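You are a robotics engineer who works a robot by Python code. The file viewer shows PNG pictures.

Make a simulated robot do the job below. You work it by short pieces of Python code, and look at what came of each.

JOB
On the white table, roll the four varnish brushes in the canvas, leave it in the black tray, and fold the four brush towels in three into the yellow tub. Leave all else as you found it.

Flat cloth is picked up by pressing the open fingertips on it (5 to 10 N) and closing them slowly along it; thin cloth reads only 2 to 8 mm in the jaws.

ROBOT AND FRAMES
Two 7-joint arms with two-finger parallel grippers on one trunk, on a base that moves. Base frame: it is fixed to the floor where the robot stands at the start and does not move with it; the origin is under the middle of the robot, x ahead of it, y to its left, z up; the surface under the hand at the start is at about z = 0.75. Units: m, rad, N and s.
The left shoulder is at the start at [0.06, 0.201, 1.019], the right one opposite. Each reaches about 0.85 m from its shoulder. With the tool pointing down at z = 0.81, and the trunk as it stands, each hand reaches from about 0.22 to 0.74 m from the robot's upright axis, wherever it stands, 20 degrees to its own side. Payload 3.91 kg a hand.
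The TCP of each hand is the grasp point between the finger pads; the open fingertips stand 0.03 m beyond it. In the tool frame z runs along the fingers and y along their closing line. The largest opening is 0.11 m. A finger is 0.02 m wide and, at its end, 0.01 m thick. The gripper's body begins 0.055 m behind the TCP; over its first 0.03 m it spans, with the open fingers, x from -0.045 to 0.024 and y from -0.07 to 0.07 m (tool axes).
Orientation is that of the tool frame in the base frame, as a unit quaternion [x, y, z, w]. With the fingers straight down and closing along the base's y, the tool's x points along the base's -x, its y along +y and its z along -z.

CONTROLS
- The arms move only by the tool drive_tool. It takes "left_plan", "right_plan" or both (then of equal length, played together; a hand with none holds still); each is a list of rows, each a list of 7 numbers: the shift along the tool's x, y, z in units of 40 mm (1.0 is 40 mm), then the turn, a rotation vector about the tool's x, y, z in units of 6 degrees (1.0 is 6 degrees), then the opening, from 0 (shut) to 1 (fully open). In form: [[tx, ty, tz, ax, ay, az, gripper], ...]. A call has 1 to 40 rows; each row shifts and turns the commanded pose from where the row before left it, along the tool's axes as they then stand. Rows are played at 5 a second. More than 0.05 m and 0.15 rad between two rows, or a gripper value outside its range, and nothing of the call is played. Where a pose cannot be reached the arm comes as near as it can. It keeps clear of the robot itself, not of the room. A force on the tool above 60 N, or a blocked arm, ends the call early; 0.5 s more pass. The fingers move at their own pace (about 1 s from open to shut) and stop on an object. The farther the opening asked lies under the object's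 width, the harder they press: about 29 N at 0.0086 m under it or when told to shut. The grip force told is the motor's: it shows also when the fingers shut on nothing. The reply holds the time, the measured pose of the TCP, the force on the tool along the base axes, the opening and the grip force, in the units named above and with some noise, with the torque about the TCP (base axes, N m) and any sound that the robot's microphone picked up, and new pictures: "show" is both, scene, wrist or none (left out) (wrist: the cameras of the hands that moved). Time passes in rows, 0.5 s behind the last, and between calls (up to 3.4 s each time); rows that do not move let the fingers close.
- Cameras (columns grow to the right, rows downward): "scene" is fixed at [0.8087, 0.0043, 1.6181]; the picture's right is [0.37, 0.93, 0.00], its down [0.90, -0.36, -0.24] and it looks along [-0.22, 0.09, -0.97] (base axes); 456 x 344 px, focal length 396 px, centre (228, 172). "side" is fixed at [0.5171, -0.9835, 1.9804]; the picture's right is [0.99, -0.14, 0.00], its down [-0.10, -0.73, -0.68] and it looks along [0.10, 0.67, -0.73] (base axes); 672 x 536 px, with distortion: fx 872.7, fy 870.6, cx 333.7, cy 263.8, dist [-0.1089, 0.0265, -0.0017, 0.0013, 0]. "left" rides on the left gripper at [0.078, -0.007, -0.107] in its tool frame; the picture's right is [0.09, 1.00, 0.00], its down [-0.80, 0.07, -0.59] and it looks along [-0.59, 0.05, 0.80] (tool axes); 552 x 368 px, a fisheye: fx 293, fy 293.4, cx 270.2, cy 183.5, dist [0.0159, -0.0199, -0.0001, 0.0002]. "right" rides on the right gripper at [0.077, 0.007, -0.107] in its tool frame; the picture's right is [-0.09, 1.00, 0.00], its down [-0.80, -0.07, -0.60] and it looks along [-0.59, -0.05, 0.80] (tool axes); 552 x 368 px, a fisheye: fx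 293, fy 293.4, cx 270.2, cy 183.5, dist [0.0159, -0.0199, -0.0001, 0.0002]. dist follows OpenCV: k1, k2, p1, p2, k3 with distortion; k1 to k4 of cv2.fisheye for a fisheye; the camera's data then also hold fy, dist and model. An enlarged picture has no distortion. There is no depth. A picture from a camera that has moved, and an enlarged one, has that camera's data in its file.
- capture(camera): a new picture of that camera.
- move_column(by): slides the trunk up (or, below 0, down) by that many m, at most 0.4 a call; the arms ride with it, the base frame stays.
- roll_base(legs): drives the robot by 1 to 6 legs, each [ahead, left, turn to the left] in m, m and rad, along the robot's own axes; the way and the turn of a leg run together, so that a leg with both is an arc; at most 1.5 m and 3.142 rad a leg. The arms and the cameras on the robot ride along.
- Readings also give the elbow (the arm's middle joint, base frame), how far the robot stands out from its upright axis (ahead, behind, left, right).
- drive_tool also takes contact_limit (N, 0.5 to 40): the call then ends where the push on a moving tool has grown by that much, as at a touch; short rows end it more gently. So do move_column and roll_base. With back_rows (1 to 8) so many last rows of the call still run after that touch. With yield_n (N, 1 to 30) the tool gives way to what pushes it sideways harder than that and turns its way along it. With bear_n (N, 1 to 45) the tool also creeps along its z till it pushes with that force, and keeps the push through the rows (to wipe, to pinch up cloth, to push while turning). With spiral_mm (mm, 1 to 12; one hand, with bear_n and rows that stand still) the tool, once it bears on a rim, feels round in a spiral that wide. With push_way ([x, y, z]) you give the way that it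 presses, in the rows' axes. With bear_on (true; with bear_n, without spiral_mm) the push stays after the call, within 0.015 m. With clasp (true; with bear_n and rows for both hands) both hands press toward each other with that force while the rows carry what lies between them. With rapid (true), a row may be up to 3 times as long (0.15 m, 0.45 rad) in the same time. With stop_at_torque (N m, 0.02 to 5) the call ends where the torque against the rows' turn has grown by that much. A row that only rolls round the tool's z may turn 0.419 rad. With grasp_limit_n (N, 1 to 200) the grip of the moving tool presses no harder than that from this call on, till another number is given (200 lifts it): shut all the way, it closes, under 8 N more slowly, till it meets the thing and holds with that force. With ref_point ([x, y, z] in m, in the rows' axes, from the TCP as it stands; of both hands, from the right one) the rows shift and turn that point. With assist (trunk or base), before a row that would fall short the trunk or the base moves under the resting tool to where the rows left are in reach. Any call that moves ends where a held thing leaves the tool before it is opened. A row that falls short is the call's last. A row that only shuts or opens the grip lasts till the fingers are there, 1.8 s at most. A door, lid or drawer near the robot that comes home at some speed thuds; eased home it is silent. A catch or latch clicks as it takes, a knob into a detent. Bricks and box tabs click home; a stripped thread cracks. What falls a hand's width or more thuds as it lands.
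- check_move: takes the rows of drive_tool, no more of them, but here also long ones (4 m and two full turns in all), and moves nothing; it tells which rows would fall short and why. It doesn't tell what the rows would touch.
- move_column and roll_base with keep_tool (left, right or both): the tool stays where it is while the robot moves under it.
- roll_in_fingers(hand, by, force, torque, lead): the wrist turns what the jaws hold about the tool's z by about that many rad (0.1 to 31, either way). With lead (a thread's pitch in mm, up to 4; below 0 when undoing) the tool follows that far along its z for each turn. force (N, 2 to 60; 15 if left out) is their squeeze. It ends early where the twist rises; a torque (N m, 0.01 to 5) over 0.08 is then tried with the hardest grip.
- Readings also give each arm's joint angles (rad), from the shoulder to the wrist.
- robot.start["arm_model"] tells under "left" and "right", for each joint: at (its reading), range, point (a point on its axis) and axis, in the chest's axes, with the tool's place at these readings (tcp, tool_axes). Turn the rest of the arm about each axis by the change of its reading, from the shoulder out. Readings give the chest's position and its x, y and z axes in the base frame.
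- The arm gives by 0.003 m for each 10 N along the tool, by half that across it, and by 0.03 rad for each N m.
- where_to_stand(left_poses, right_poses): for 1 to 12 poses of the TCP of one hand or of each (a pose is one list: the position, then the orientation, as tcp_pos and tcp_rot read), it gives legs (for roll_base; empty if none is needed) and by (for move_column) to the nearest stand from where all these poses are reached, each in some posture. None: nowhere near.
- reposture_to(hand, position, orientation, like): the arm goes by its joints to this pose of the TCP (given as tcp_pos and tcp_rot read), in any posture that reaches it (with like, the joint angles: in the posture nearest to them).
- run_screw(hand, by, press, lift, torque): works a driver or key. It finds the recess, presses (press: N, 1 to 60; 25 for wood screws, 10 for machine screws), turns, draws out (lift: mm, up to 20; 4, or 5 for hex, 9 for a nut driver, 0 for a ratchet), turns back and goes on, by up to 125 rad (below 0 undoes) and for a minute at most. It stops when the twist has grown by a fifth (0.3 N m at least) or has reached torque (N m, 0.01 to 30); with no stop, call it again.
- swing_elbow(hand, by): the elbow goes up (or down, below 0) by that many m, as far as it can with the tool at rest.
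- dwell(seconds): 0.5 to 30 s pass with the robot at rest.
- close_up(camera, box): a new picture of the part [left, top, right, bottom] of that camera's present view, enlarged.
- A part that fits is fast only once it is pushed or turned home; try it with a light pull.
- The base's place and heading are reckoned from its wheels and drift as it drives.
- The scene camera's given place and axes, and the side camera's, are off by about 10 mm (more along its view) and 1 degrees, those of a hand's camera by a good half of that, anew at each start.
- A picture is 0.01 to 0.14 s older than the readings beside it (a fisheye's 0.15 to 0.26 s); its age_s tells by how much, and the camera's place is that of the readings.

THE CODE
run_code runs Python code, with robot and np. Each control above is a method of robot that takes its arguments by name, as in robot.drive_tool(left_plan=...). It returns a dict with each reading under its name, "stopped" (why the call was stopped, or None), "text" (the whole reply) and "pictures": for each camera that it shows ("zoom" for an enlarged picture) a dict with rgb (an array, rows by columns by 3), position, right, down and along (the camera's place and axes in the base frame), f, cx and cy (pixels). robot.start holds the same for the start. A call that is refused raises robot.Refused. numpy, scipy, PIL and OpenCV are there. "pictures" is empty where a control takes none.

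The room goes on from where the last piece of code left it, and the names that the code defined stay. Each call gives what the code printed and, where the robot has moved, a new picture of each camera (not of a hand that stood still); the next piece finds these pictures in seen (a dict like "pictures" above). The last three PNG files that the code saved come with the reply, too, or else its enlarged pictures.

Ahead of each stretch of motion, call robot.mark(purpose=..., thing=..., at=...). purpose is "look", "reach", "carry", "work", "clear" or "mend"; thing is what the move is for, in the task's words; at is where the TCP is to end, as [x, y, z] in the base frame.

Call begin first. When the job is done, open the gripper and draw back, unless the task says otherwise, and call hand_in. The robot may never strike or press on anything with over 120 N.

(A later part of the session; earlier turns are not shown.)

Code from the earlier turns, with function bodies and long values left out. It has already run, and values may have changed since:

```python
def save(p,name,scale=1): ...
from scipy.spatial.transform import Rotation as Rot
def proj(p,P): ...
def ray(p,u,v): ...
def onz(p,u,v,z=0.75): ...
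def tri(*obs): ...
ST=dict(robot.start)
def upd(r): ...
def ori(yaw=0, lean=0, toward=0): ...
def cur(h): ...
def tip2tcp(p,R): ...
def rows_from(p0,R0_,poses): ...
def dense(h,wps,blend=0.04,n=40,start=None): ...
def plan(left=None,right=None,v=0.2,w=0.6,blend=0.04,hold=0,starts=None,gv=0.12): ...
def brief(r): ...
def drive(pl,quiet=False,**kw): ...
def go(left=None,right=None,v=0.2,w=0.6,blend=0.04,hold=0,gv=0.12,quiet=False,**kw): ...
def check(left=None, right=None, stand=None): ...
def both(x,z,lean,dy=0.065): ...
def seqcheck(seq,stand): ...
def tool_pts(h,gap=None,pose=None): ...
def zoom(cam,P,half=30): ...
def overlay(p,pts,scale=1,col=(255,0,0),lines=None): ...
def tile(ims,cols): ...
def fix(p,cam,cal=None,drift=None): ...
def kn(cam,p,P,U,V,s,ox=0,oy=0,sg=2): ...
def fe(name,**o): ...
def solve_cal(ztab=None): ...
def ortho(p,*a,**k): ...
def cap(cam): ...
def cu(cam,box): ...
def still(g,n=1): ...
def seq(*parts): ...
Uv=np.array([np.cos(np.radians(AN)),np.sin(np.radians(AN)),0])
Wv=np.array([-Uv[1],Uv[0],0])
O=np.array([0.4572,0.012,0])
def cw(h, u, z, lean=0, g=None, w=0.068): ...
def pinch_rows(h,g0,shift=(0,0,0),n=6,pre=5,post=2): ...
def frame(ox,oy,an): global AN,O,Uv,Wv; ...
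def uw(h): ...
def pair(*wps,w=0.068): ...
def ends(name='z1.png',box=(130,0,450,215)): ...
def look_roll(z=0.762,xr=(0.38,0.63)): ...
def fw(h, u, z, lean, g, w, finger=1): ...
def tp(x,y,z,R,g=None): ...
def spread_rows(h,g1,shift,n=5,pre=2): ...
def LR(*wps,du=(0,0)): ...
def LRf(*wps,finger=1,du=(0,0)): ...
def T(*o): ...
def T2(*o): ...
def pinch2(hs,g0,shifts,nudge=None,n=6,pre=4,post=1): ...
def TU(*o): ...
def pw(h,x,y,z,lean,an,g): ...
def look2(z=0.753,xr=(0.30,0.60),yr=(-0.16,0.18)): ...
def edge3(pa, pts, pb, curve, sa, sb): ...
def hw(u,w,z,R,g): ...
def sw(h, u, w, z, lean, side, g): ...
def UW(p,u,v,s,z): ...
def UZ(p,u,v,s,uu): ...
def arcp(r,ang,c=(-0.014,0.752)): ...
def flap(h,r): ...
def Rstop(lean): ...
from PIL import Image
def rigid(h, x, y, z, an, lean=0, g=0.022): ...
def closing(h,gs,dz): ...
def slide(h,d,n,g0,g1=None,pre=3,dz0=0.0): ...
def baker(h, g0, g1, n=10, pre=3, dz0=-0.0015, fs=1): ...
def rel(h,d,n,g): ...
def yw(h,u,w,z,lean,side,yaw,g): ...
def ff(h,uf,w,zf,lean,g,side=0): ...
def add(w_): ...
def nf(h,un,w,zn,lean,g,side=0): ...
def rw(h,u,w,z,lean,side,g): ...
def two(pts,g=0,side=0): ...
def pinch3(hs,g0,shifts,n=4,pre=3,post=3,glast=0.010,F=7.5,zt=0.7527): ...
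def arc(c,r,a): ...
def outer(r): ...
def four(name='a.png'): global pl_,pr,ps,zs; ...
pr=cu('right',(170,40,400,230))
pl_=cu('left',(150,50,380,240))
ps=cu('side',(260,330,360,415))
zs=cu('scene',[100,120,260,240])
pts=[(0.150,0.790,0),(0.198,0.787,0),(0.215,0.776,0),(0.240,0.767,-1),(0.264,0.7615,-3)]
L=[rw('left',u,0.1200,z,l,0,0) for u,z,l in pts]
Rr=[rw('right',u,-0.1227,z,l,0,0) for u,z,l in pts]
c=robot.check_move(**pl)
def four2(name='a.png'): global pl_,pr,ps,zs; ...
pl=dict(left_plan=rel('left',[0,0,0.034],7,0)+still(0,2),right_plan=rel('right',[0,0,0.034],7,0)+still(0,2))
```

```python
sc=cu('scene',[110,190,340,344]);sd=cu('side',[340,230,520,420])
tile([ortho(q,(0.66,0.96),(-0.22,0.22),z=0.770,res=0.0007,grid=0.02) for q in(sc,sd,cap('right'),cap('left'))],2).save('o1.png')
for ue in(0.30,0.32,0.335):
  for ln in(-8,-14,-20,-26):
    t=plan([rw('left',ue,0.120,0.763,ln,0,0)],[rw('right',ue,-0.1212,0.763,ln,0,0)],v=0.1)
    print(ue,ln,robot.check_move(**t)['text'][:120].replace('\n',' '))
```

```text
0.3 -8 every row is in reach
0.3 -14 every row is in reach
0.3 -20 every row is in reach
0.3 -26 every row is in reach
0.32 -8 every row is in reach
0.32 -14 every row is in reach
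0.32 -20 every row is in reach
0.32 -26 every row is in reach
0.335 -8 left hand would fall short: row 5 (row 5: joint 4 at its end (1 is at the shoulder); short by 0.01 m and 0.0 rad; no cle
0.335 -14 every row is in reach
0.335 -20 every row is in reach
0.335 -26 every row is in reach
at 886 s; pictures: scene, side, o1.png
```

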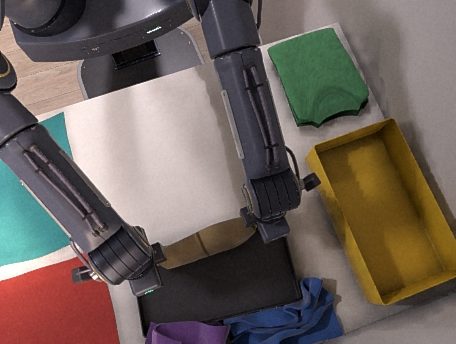

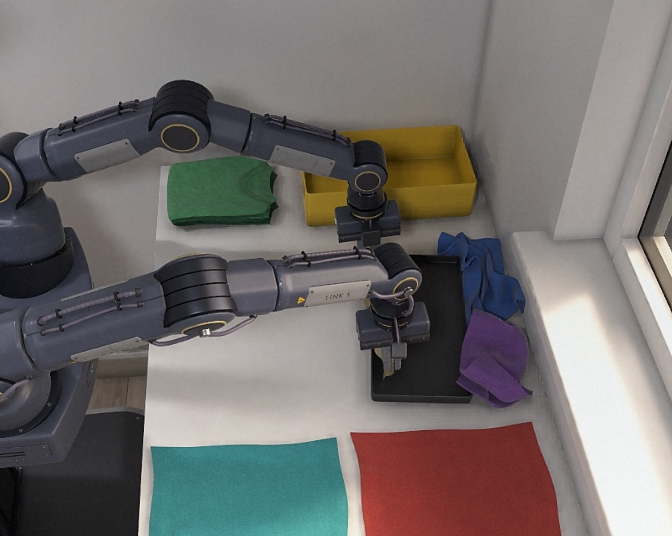

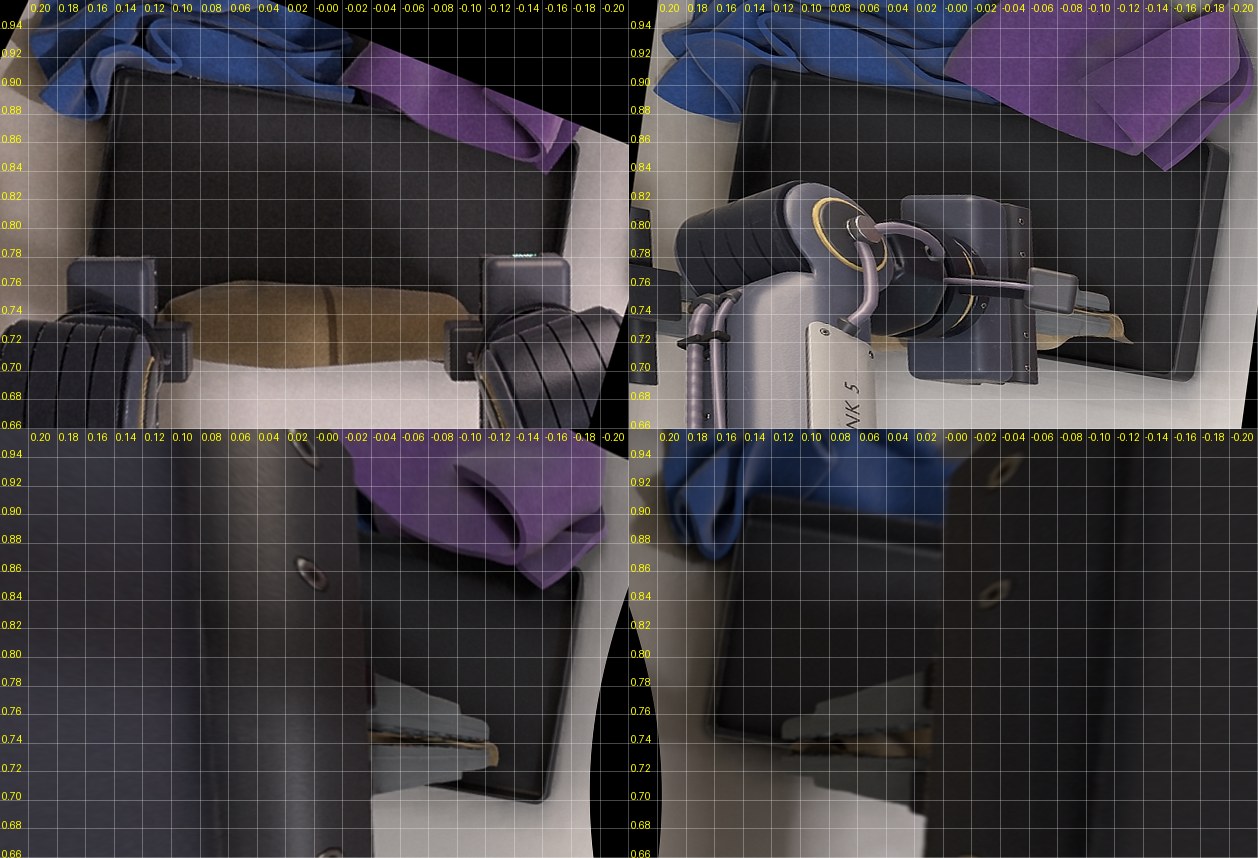

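```python
def ry(h,u,w,z,lean,yaw,g):
    R=Rot.from_euler('z',yaw,degrees=True)*rw(h,u,w,z,lean,0,g)[1]
    return (tip2tcp(O+u*Uv+w*Wv+[0,0,z],R),R,g)
half=0.1203
def both(uc,wc,z,lean,yaw,g=0,hw_=None):
    hw_=hw_ or half;a=np.radians(yaw)
    return [ry('left',uc-np.sin(a)*hw_,wc+np.cos(a)*hw_,z,lean,yaw,g),ry('right',uc+np.sin(a)*hw_,wc-np.cos(a)*hw_,z,lean,yaw,g)]
W=[both(*p) for p in[(0.266,-0.0006,0.817,-4,0),(0.290,-0.002,0.815,-9,-8),(0.299,-0.003,0.792,-11,-8.5),(0.314,-0.005,0.777,-12,-8.5)]]
L=[w[0] for w in W];Rr=[w[1] for w in W]
pl=plan(L,Rr,v=[0.05,0.05,0.045,0.03],w=0.3,blend=0.008,hold=2)
c=robot.check_move(**pl);print(c['text'][:300]);assert 'every row' in c['text']
robot.mark(purpose='carry',thing='canvas roll',at=[float(x) for x in L[-1][0]])
drive(pl);print(uw('left'),uw('right'))
def four2(name='a.png'):
    global pr,pl_,ps,zs
    pr=cu('right',(170,40,400,230));pl_=cu('left',(150,50,380,240));ps=cu('side',(360,335,460,415));zs=cu('scene',[130,205,290,325])
    tile([Image.fromarray(p['rgb']) for p in(pr,pl_,ps)]+[Image.fromarray(zs['rgb']).resize((672,507),Image.LANCZOS)],2).save(name)
four2()
```

```text
every row is in reach
t=889.6 stopped=None
 left p=[0.7959, 0.1116, 0.8065] F=[0.2, 0.8, -0.3] gap=0.0092 gf=19.1 j=[-0.2, 1.46, -0.45, 0.4, 0.1, 1.14, -1.61]
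 right p=[0.7599, -0.1265, 0.806] F=[-0.2, -0.8, -0.3] gap=0.0048 gf=17.4 j=[-0.09, 1.26, 0.1, 0.78, -0.6, 1.0, -1.05]
 base [0.0583, 0.0003, -0.002] chest z 1.019
 left joints allow a turn about the tool's z of: [1.396, -4.712] | right joints allow a turn about the tool's z of: [4.363, -2.094]
[0.332  0.1139 0.7771] [ 0.296  -0.1245  0.7766]
at 890 s; pictures: scene, right, left, side, a.png
```

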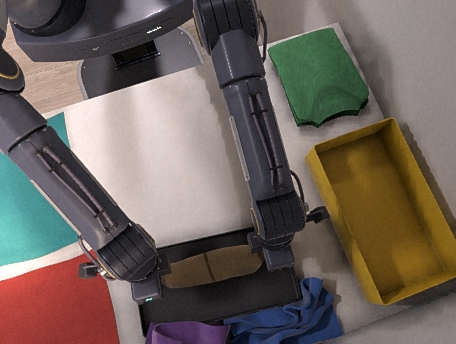

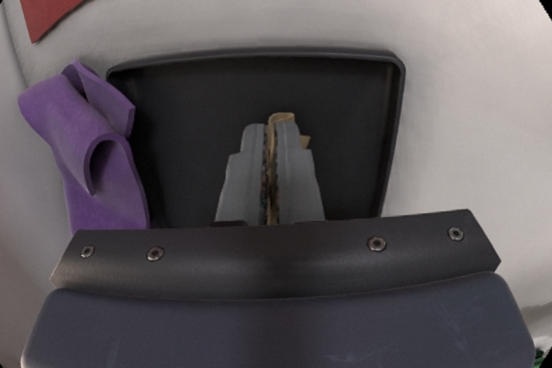

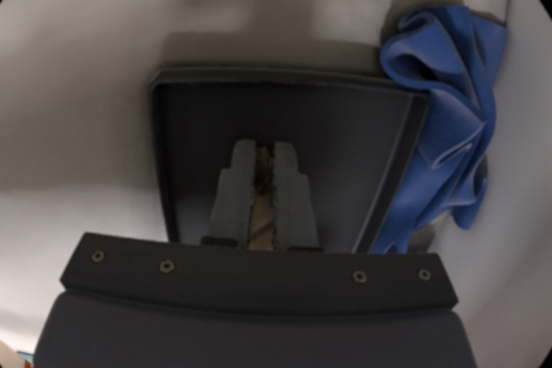

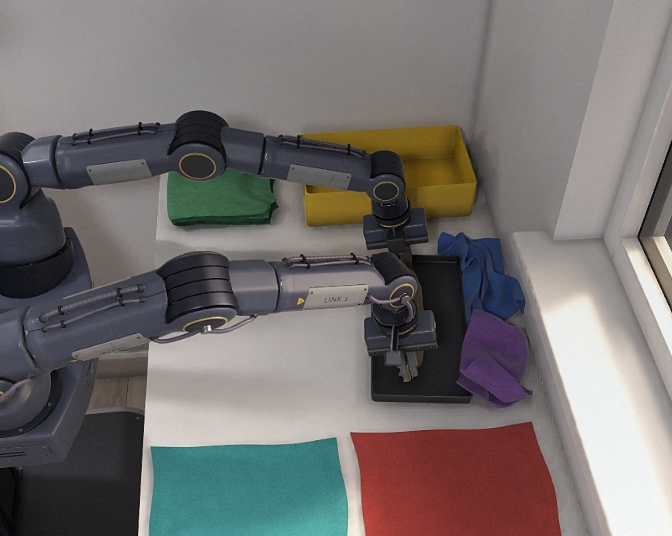

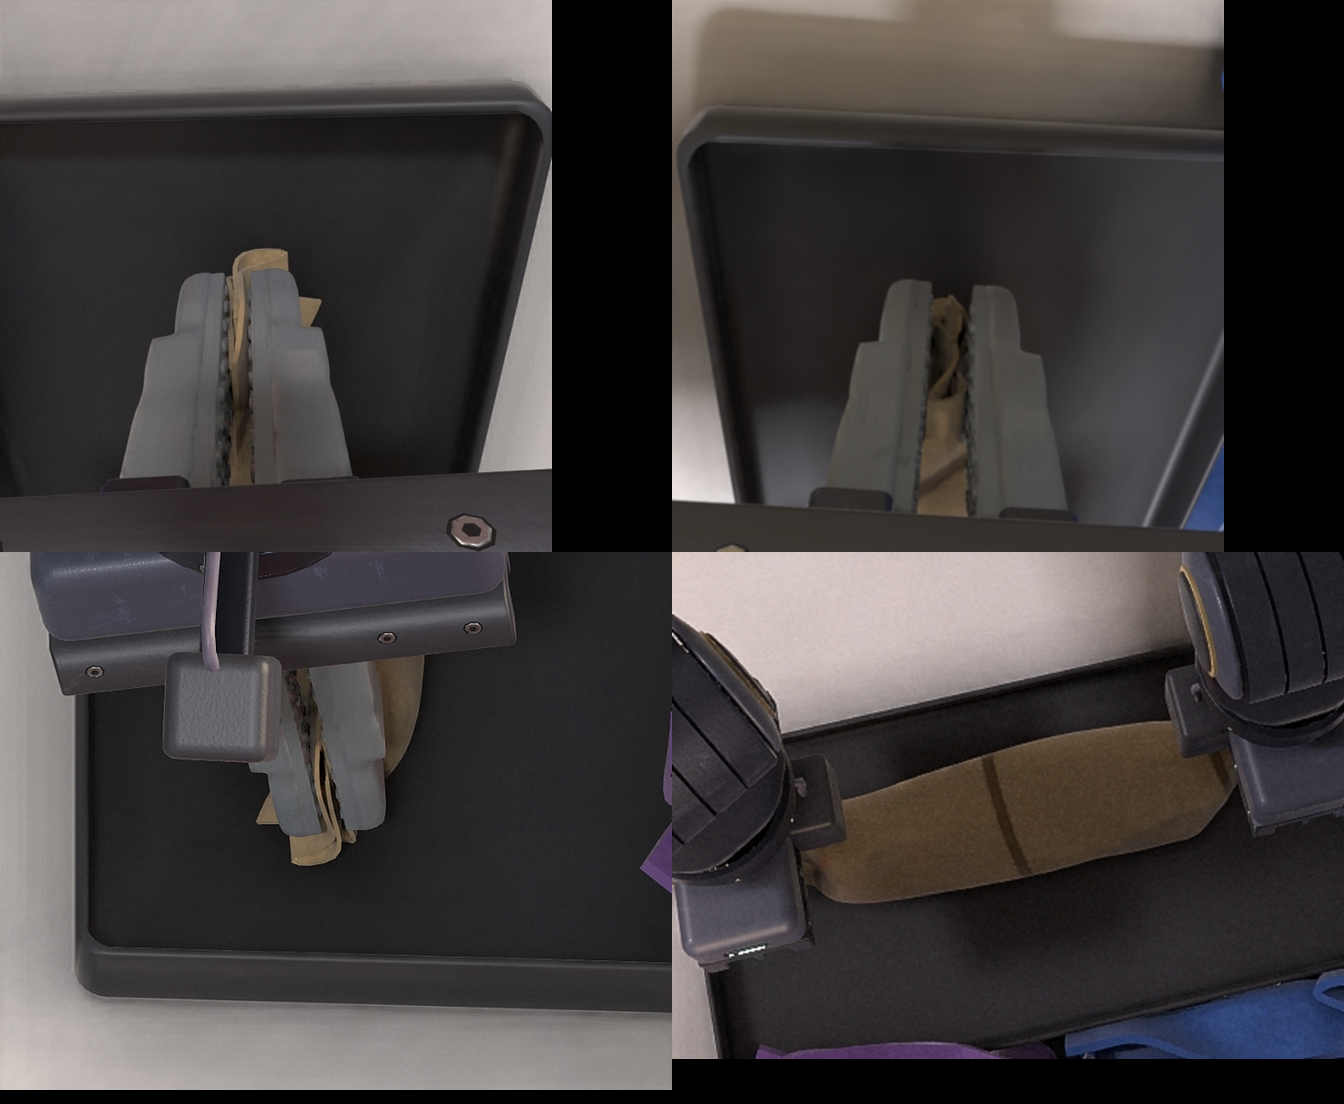

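```python
W=[both(*p) for p in[(0.3225,-0.006,0.7665,-14,-8.5)]]
L=[w[0] for w in W];Rr=[w[1] for w in W]
pl=plan(L,Rr,v=0.018,w=0.3,blend=0.008,hold=3)
c=robot.check_move(**pl);print(c['text'][:300]);assert 'every row' in c['text']
drive(pl,contact_limit=5);print(uw('left'),uw('right'),ST['left_mean force'],ST['right_mean force'])
four2()
```

```text
every row is in reach
t=891.5 stopped=None
 left p=[0.8026, 0.1107, 0.7961] F=[0.3, 0.6, 0.5] gap=0.0092 gf=18.8 j=[-0.19, 1.48, -0.44, 0.4, 0.11, 1.09, -1.61]
 right p=[0.7674, -0.1264, 0.7964] F=[-0.3, -0.8, 0.1] gap=0.0048 gf=16.9 j=[-0.08, 1.28, 0.09, 0.77, -0.61, 0.96, -1.04]
 base [0.0583, 0.0003, -0.002] chest z 1.019
 left joints allow a turn about the tool's z of: [1.396, -4.712] | right joints allow a turn about the tool's z of: [4.363, -2.094]
[0.3397 0.1126 0.767 ] [ 0.3044 -0.1243  0.7672] [0.25, 0.75, 0.57] [-0.35, -0.91, 0.22]
at 891 s; pictures: scene, right, left, side, a.png
```

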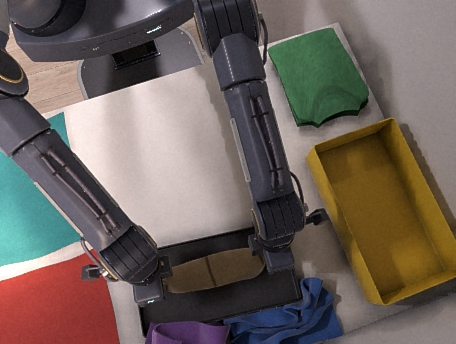

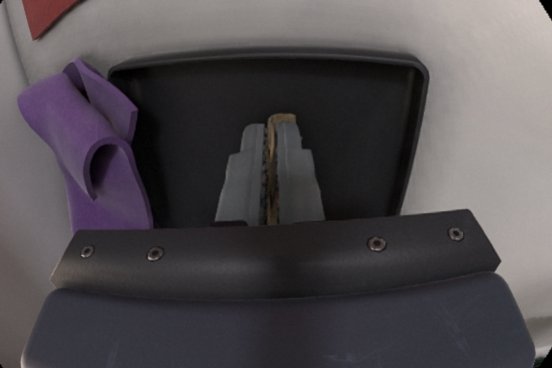

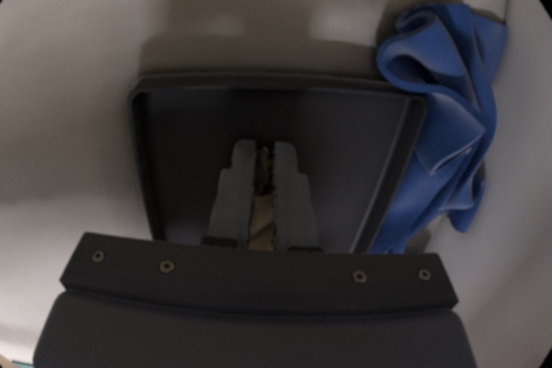

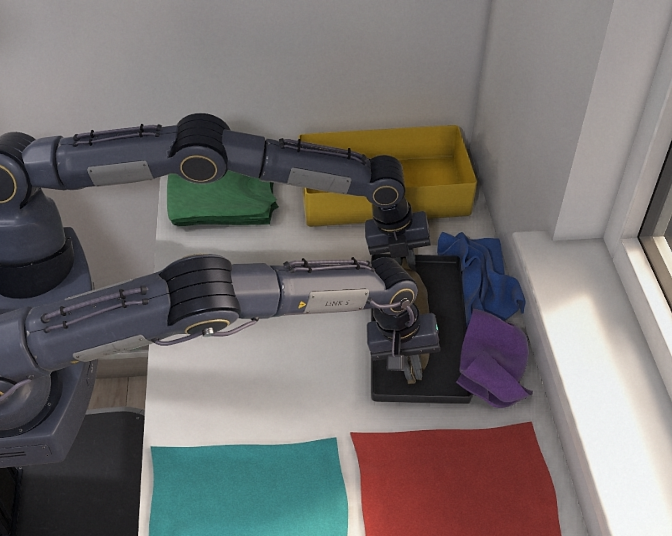

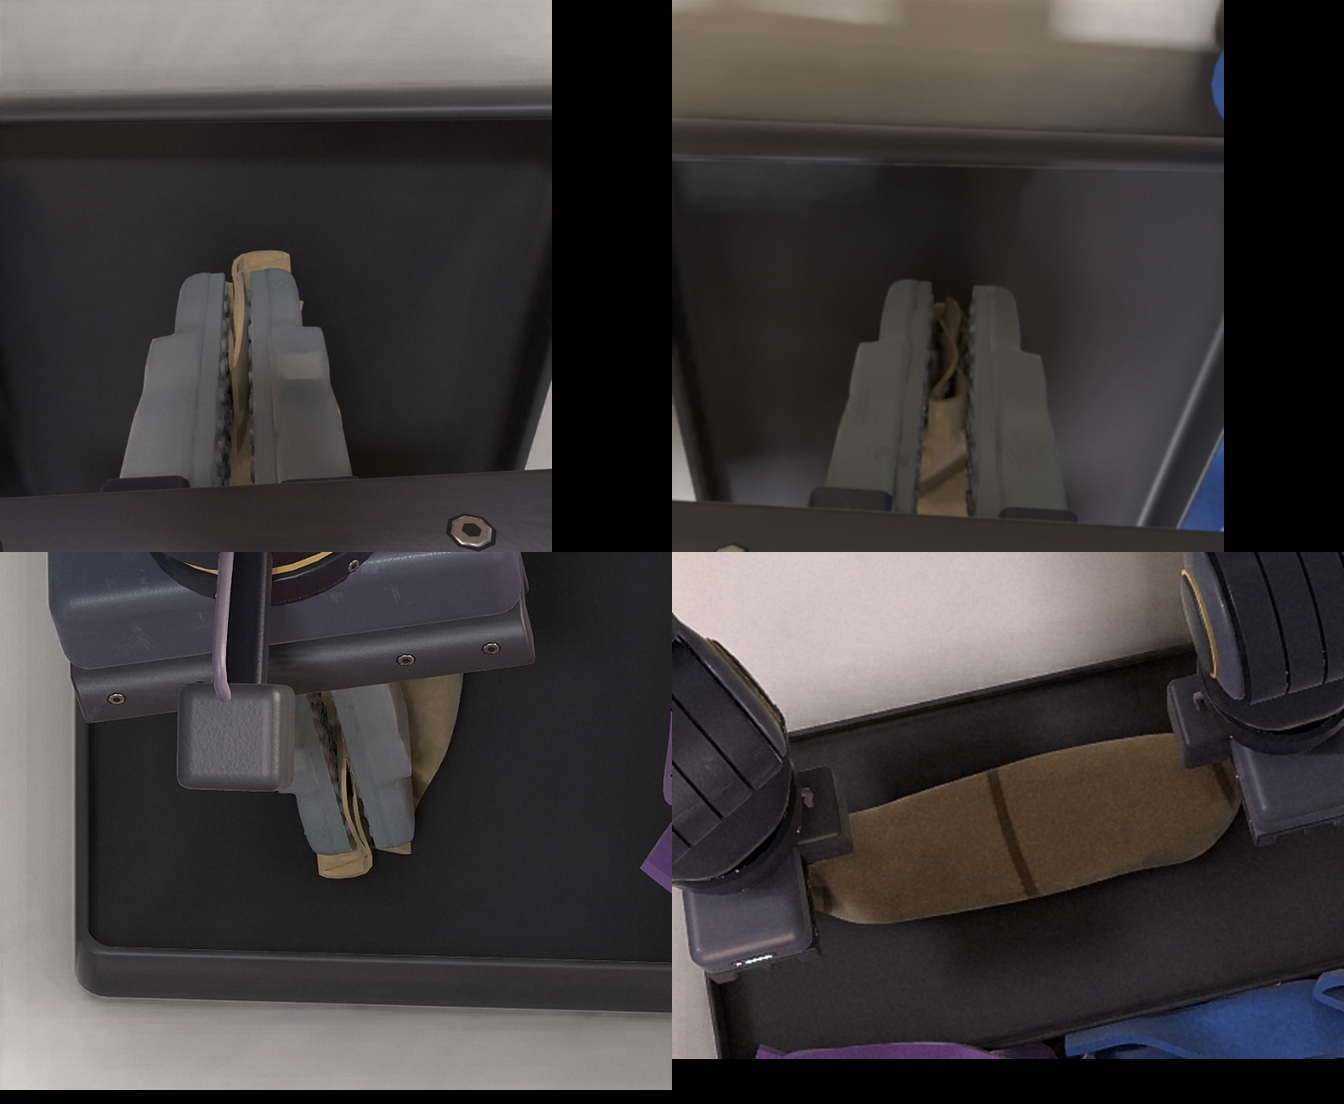

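```python
robot.mark(purpose='clear',thing='canvas roll',at=[0.80,0.111,0.80])
gs=[0.018,0.028,0.040,0.052,0.066]
pl={h+'_plan':sum([rel(h,[0,0,0.0008],1,g) for g in gs],[])+still(gs[-1],3) for h in('left','right')}
drive(pl,grasp_limit_n=200);print(uw('left'),uw('right'))
four2()
```

```text
t=894.2 stopped=None
 left p=[0.8028, 0.1112, 0.7996] F=[0.4, 0.2, 0.3] gap=0.0662 gf=0.0 j=[-0.19, 1.47, -0.44, 0.4, 0.11, 1.09, -1.61]
 right p=[0.7681, -0.1262, 0.7992] F=[-0.1, -0.3, 0.0] gap=0.0658 gf=0.0 j=[-0.08, 1.28, 0.09, 0.77, -0.61, 0.96, -1.04]
 base [0.0583, 0.0003, -0.002] chest z 1.019
 left joints allow a turn about the tool's z of: [1.396, -4.712] | right joints allow a turn about the tool's z of: [4.363, -2.094]
[0.3399 0.113  0.7705] [ 0.3052 -0.1242  0.7701]
at 894 s; pictures: scene, right, left, side, a.png
```

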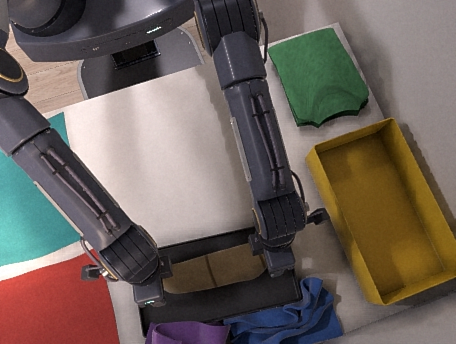

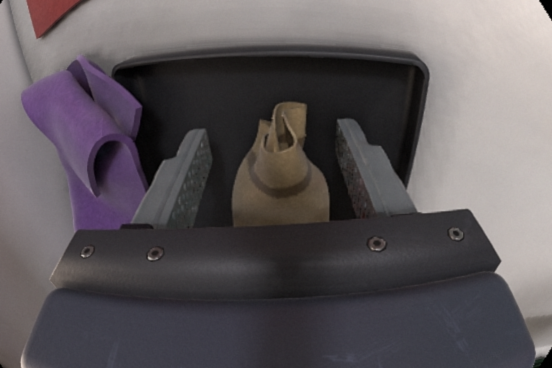

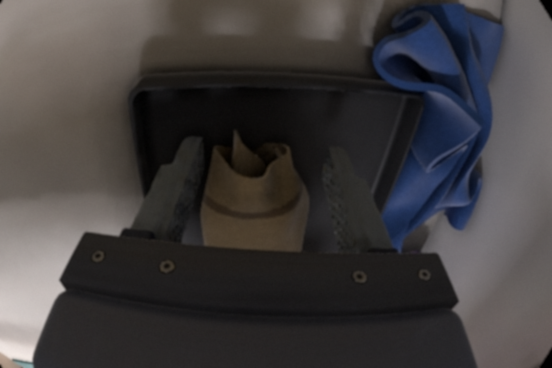

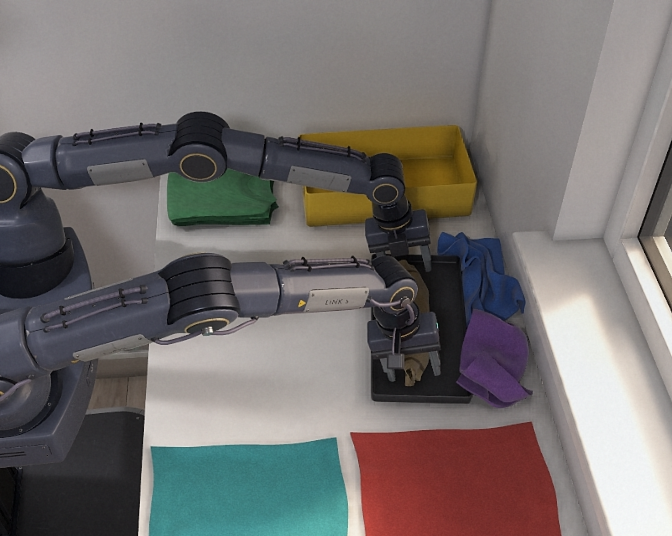

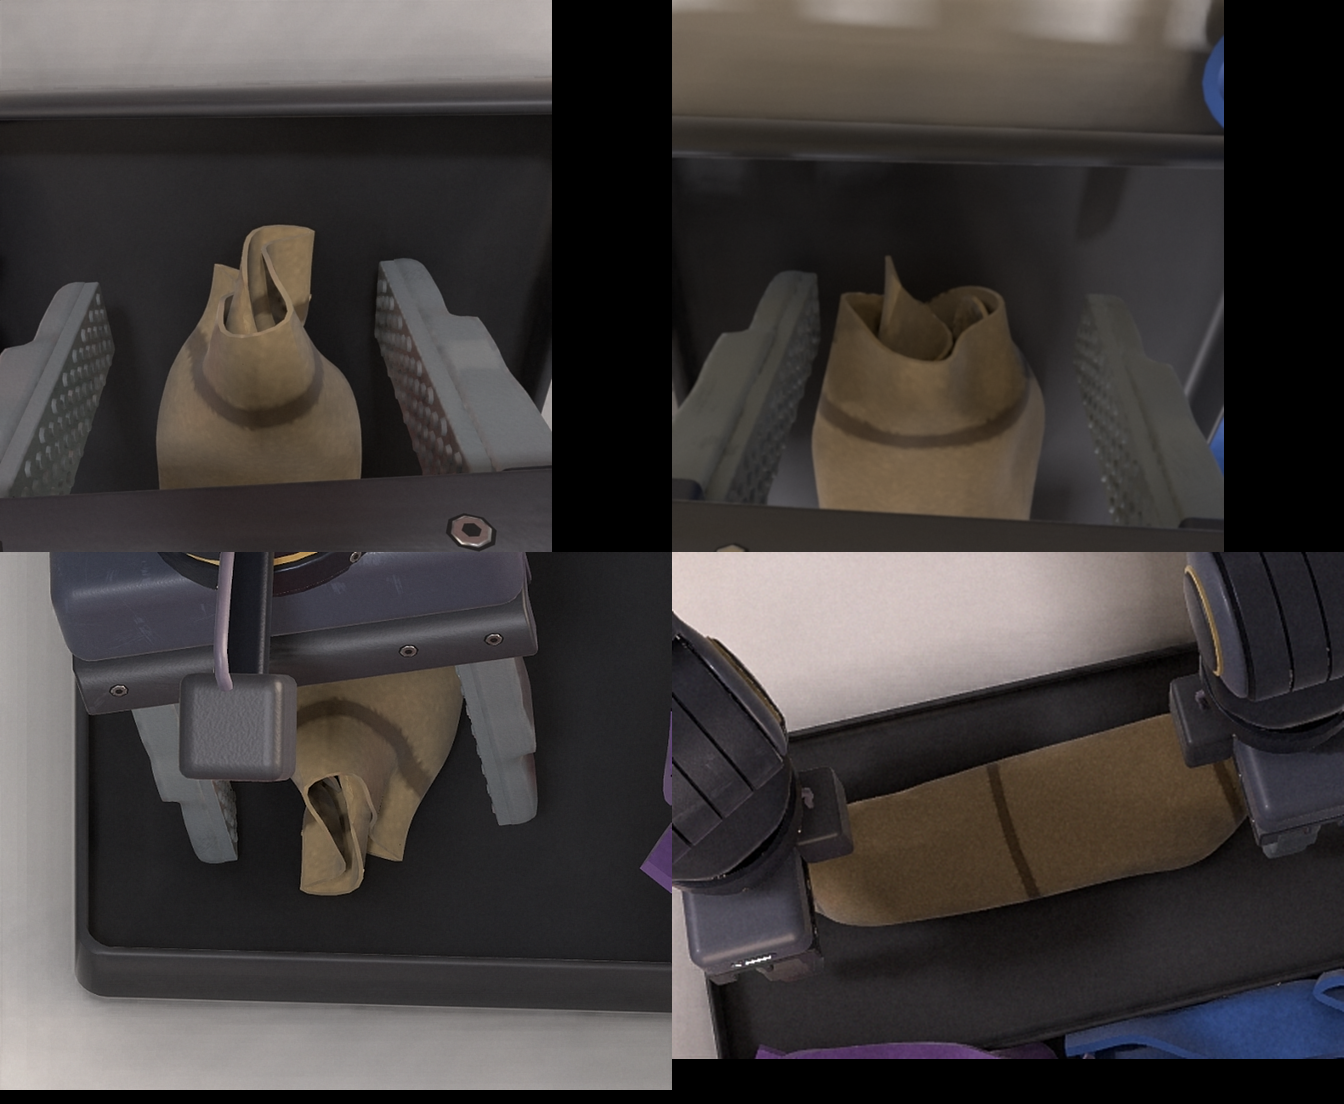

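```python
p0=fix(dict(robot.start['pictures']['scene']),'scene');s0=fix(dict(robot.start['pictures']['side']),'side') if 'side' in robot.start['pictures'] else None
ims=[ortho(p0,(0.58,0.98),(-0.24,0.24),z=0.770,res=0.00075,grid=0.02)]
if s0: ims.append(ortho(s0,(0.58,0.98),(-0.24,0.24),z=0.770,res=0.00075,grid=0.02))
ims+=[ortho(cu('scene',[110,190,340,344]),(0.58,0.98),(-0.24,0.24),z=0.770,res=0.00075,grid=0.02),ortho(cu('side',[320,230,530,420]),(0.58,0.98),(-0.24,0.24),z=0.770,res=0.00075,grid=0.02)]
tile(ims,2).save('o1.png')
```

```text
at 894 s; pictures: o1.png
```

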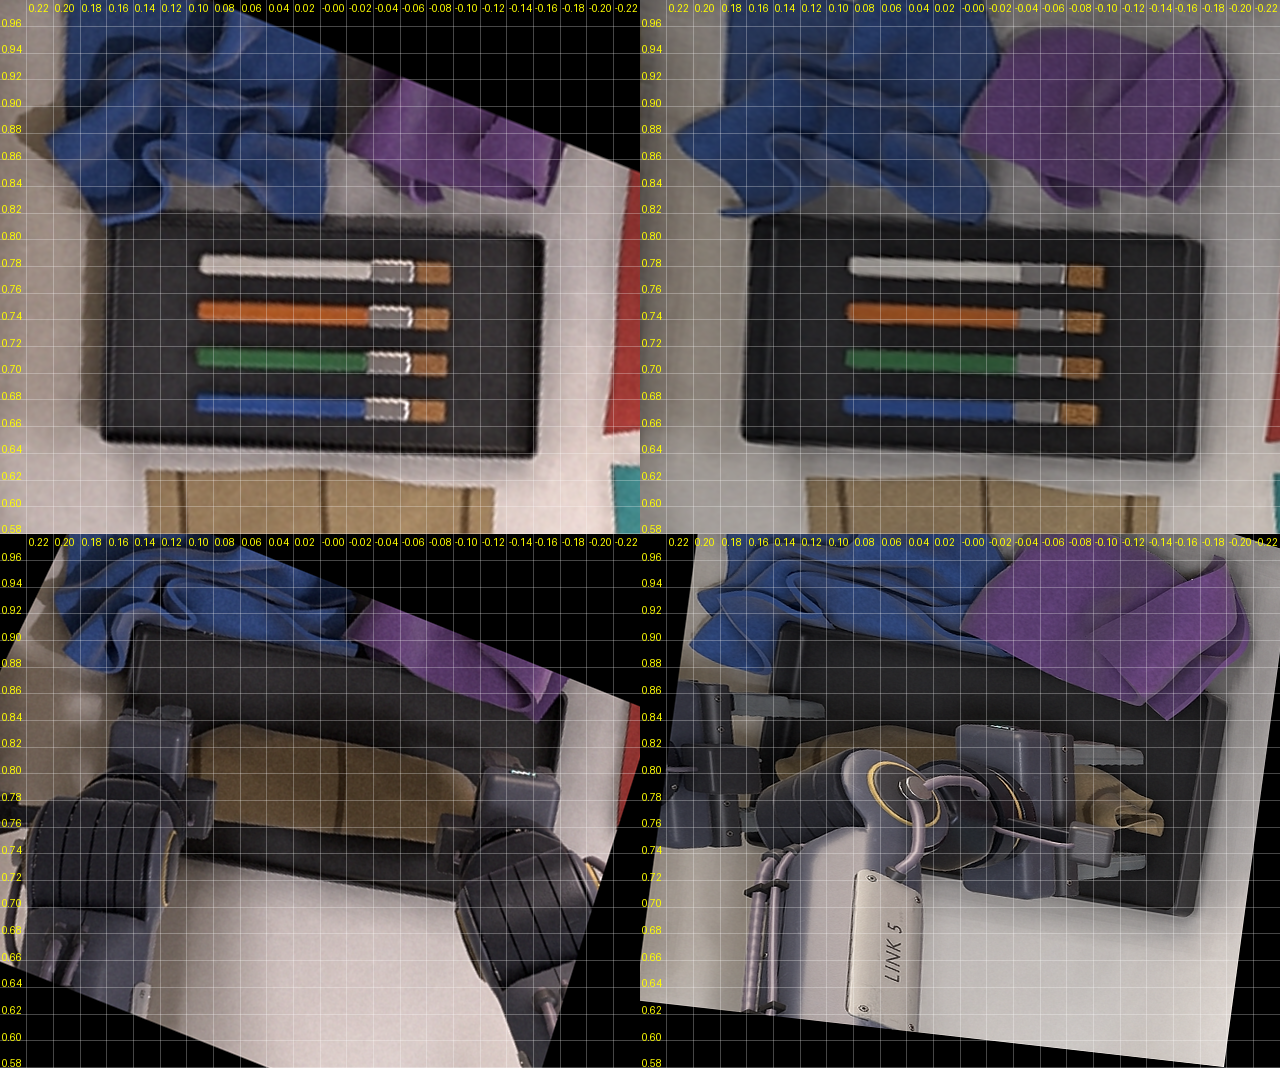

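```python
W=[both(0.3215,-0.006,0.7735,-14,-8.5,0.100),both(0.305,-0.005,0.7735,-14,-8.0,0.100),both(0.2365,0.002,0.7735,-14,-2.3,0.100)]
L=[w[0] for w in W];Rr=[w[1] for w in W]
pl=plan(L,Rr,v=[0.03,0.03,0.045],w=0.3,blend=0.004,hold=2,gv=0.06)
c=robot.check_move(**pl);print(c['text'][:300]);assert 'every row' in c['text']
robot.mark(purpose='mend',thing='black tray',at=[float(x) for x in L[-1][0]])
drive(pl);print(uw('left'),uw('right'))
tile([ortho(cu('scene',[100,160,330,334]),(0.58,0.98),(-0.24,0.24),z=0.770,res=0.00075,grid=0.02),ortho(cu('side',[310,230,530,420]),(0.58,0.98),(-0.24,0.24),z=0.770,res=0.00075,grid=0.02)],2).save('o1.png')
```

```text
every row is in reach
t=898.5 stopped=None
 left p=[0.7043, 0.1197, 0.8018] F=[0.6, 0.4, 0.2] gap=0.1000 gf=0.1 j=[-0.4, 1.15, -0.52, 1.19, 0.15, 0.68, -1.55]
 right p=[0.6944, -0.1208, 0.8033] F=[0.2, -0.3, 0.0] gap=0.1002 gf=0.1 j=[-0.11, 1.06, 0.05, 1.25, -0.67, 0.74, -0.96]
 base [0.0583, 0.0003, -0.002] chest z 1.019
 left joints allow a turn about the tool's z of: [2.094, -5.061] | right joints allow a turn about the tool's z of: [4.887, -2.269]
[0.2415 0.1224 0.7727] [ 0.2317 -0.1181  0.7742]
at 899 s; pictures: scene, right, left, side, o1.png
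```

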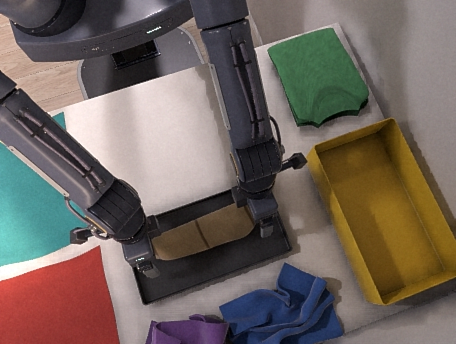

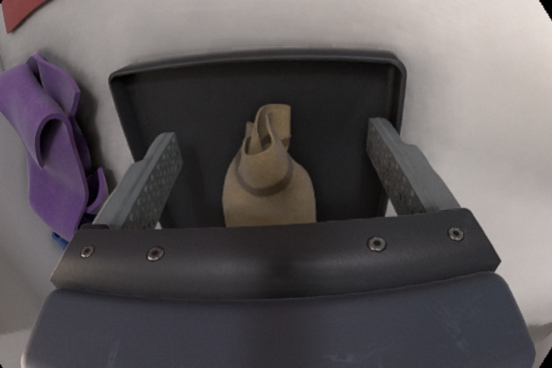

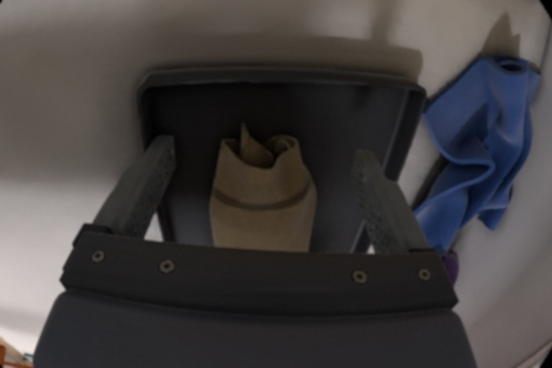

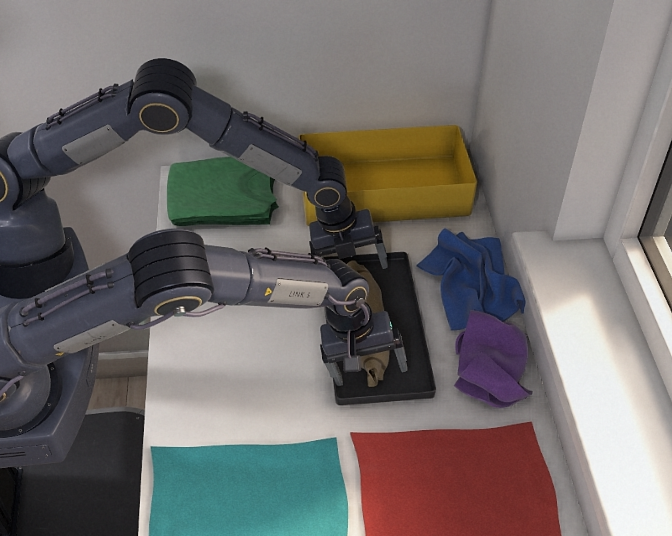

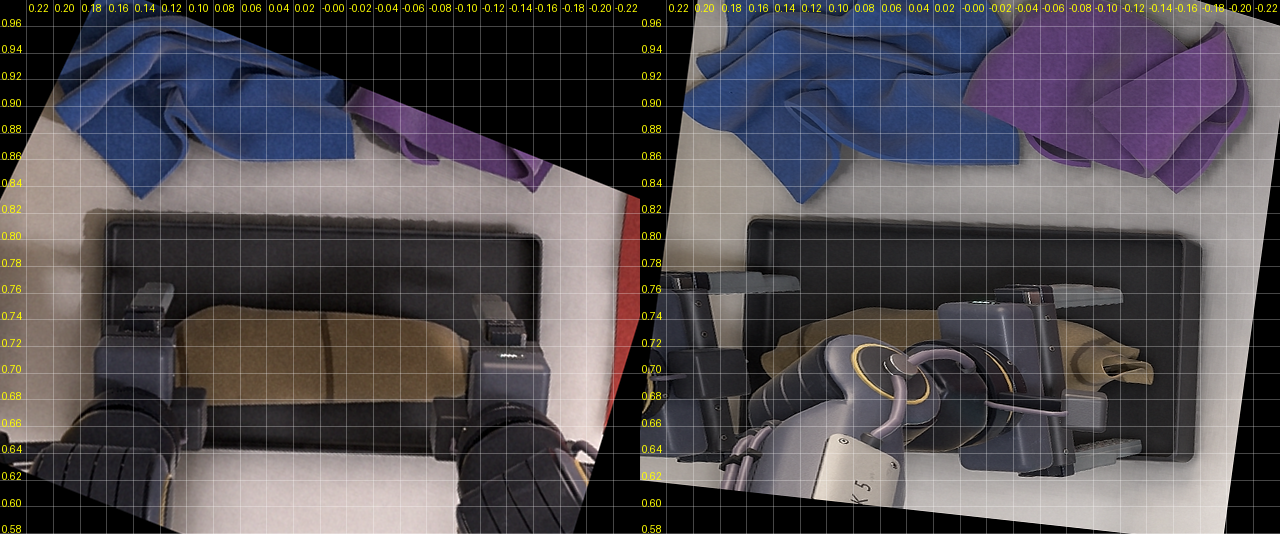

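```python
W=[both(0.2395,0.002,0.785,-14,-2.3,0.092),both(0.232,0.002,0.83,-12,-2.3,0.07),both(0.16,-0.01,0.875,-6,-2.3,0.04,0.15)]
L=[w[0] for w in W];Rr=[w[1] for w in W]
pl=plan(L,Rr,v=[0.05,0.12,0.18],w=0.4,blend=0.015,gv=0.08)
c=robot.check_move(**pl);print(c['text'][:300]);assert 'every row' in c['text']
robot.mark(purpose='clear',thing='black tray',at=[float(x) for x in L[-1][0]])
drive(pl);print(uw('left'),uw('right'))
zs=cu('scene',[125,185,285,295]);sd=cu('side',[315,250,445,410]);se=cu('side',[345,345,400,400])
tile([Image.fromarray(zs['rgb']).resize((912,688),Image.LANCZOS),Image.fromarray(se['rgb'])],2).save('a.png');save(sd,'b.png',1.5)
```

```text
every row is in reach
t=900.4 stopped=None
 left p=[0.6324, 0.1368, 0.905] F=[0.3, 0.5, -0.1] gap=0.0398 gf=0.0 j=[-0.53, 0.86, -0.58, 1.39, 0.09, 0.92, -1.55]
 right p=[0.621, -0.1639, 0.9044] F=[-0.2, -0.4, 0.1] gap=0.0402 gf=0.1 j=[-0.03, 0.74, 0.17, 1.45, -0.58, 0.98, -1.07]
 base [0.0583, 0.0004, -0.002] chest z 1.019
 left joints allow a turn about the tool's z of: [1.92, -5.061] | right joints allow a turn about the tool's z of: [5.061, -2.094]
[0.1657 0.1397 0.8752] [ 0.1541 -0.1609  0.8746]
at 900 s; pictures: scene, right, left, side, a.png, b.png
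```

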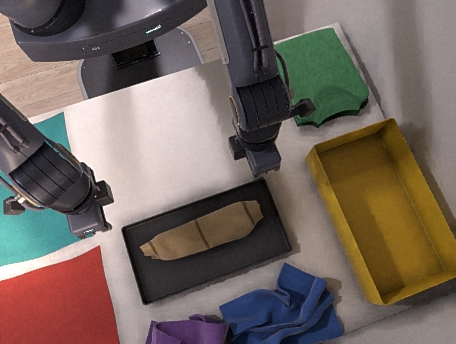

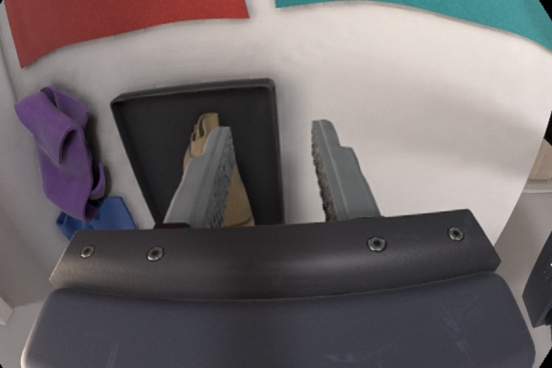

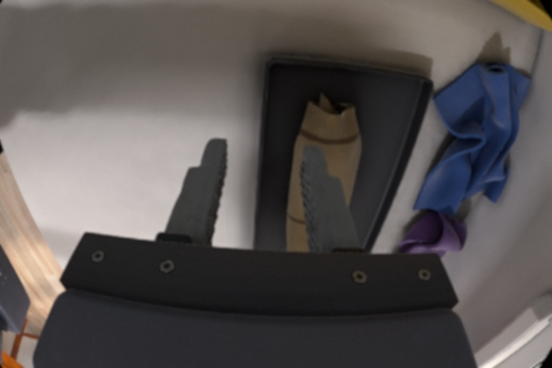

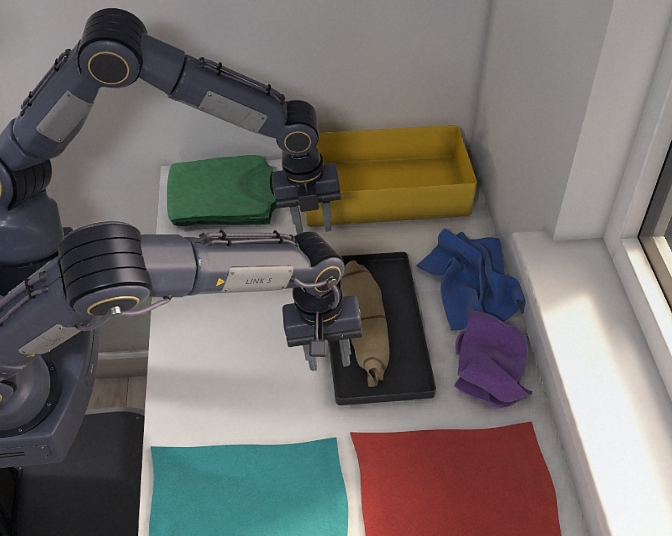

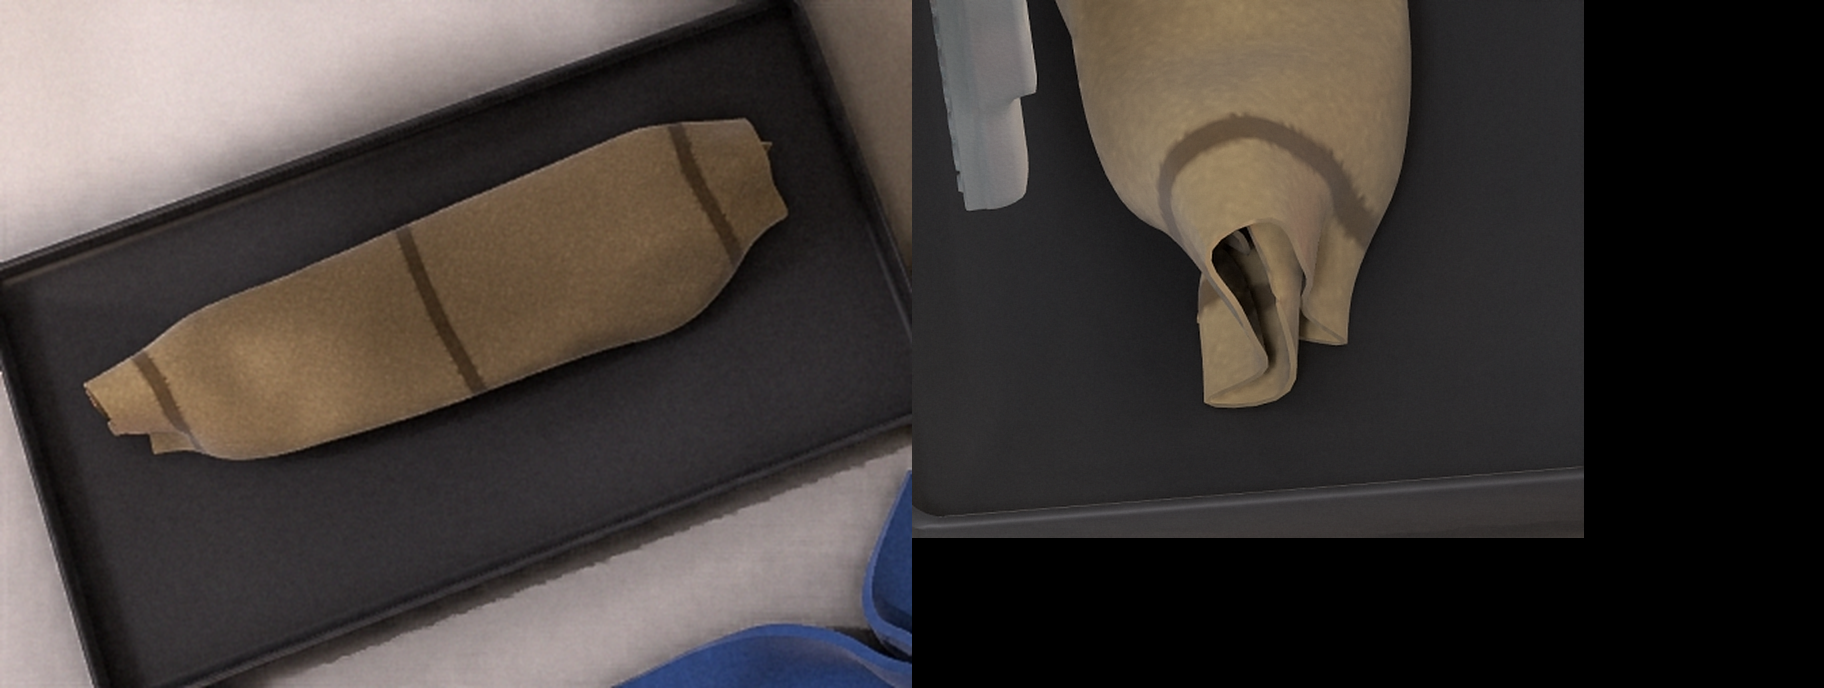

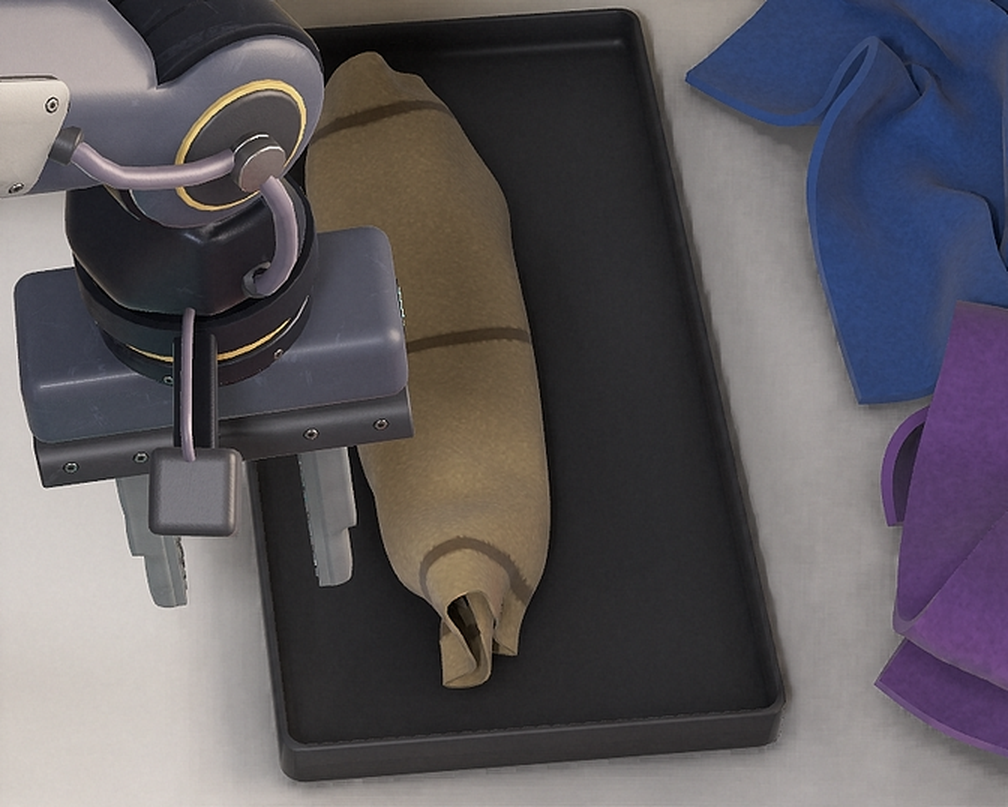

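```python
a=cu('scene',[178,212,228,256]);b=cu('side',[352,298,396,334])
tile([Image.fromarray(a['rgb']).resize((a['rgb'].shape[1]*2,a['rgb'].shape[0]*2),Image.LANCZOS),Image.fromarray(b['rgb'])],2).save('a.png')
print(a['rgb'].shape,b['rgb'].shape)
sdf=cap('side');scf=cap('scene')
ortho(sdf,(0.25,1.05),(-0.56,0.52),z=0.752,res=0.0008,grid=0.05).save('o1.png')
```

```text
(344, 456, 3) (538, 672, 3)
at 900 s; pictures: a.png, o1.png
```

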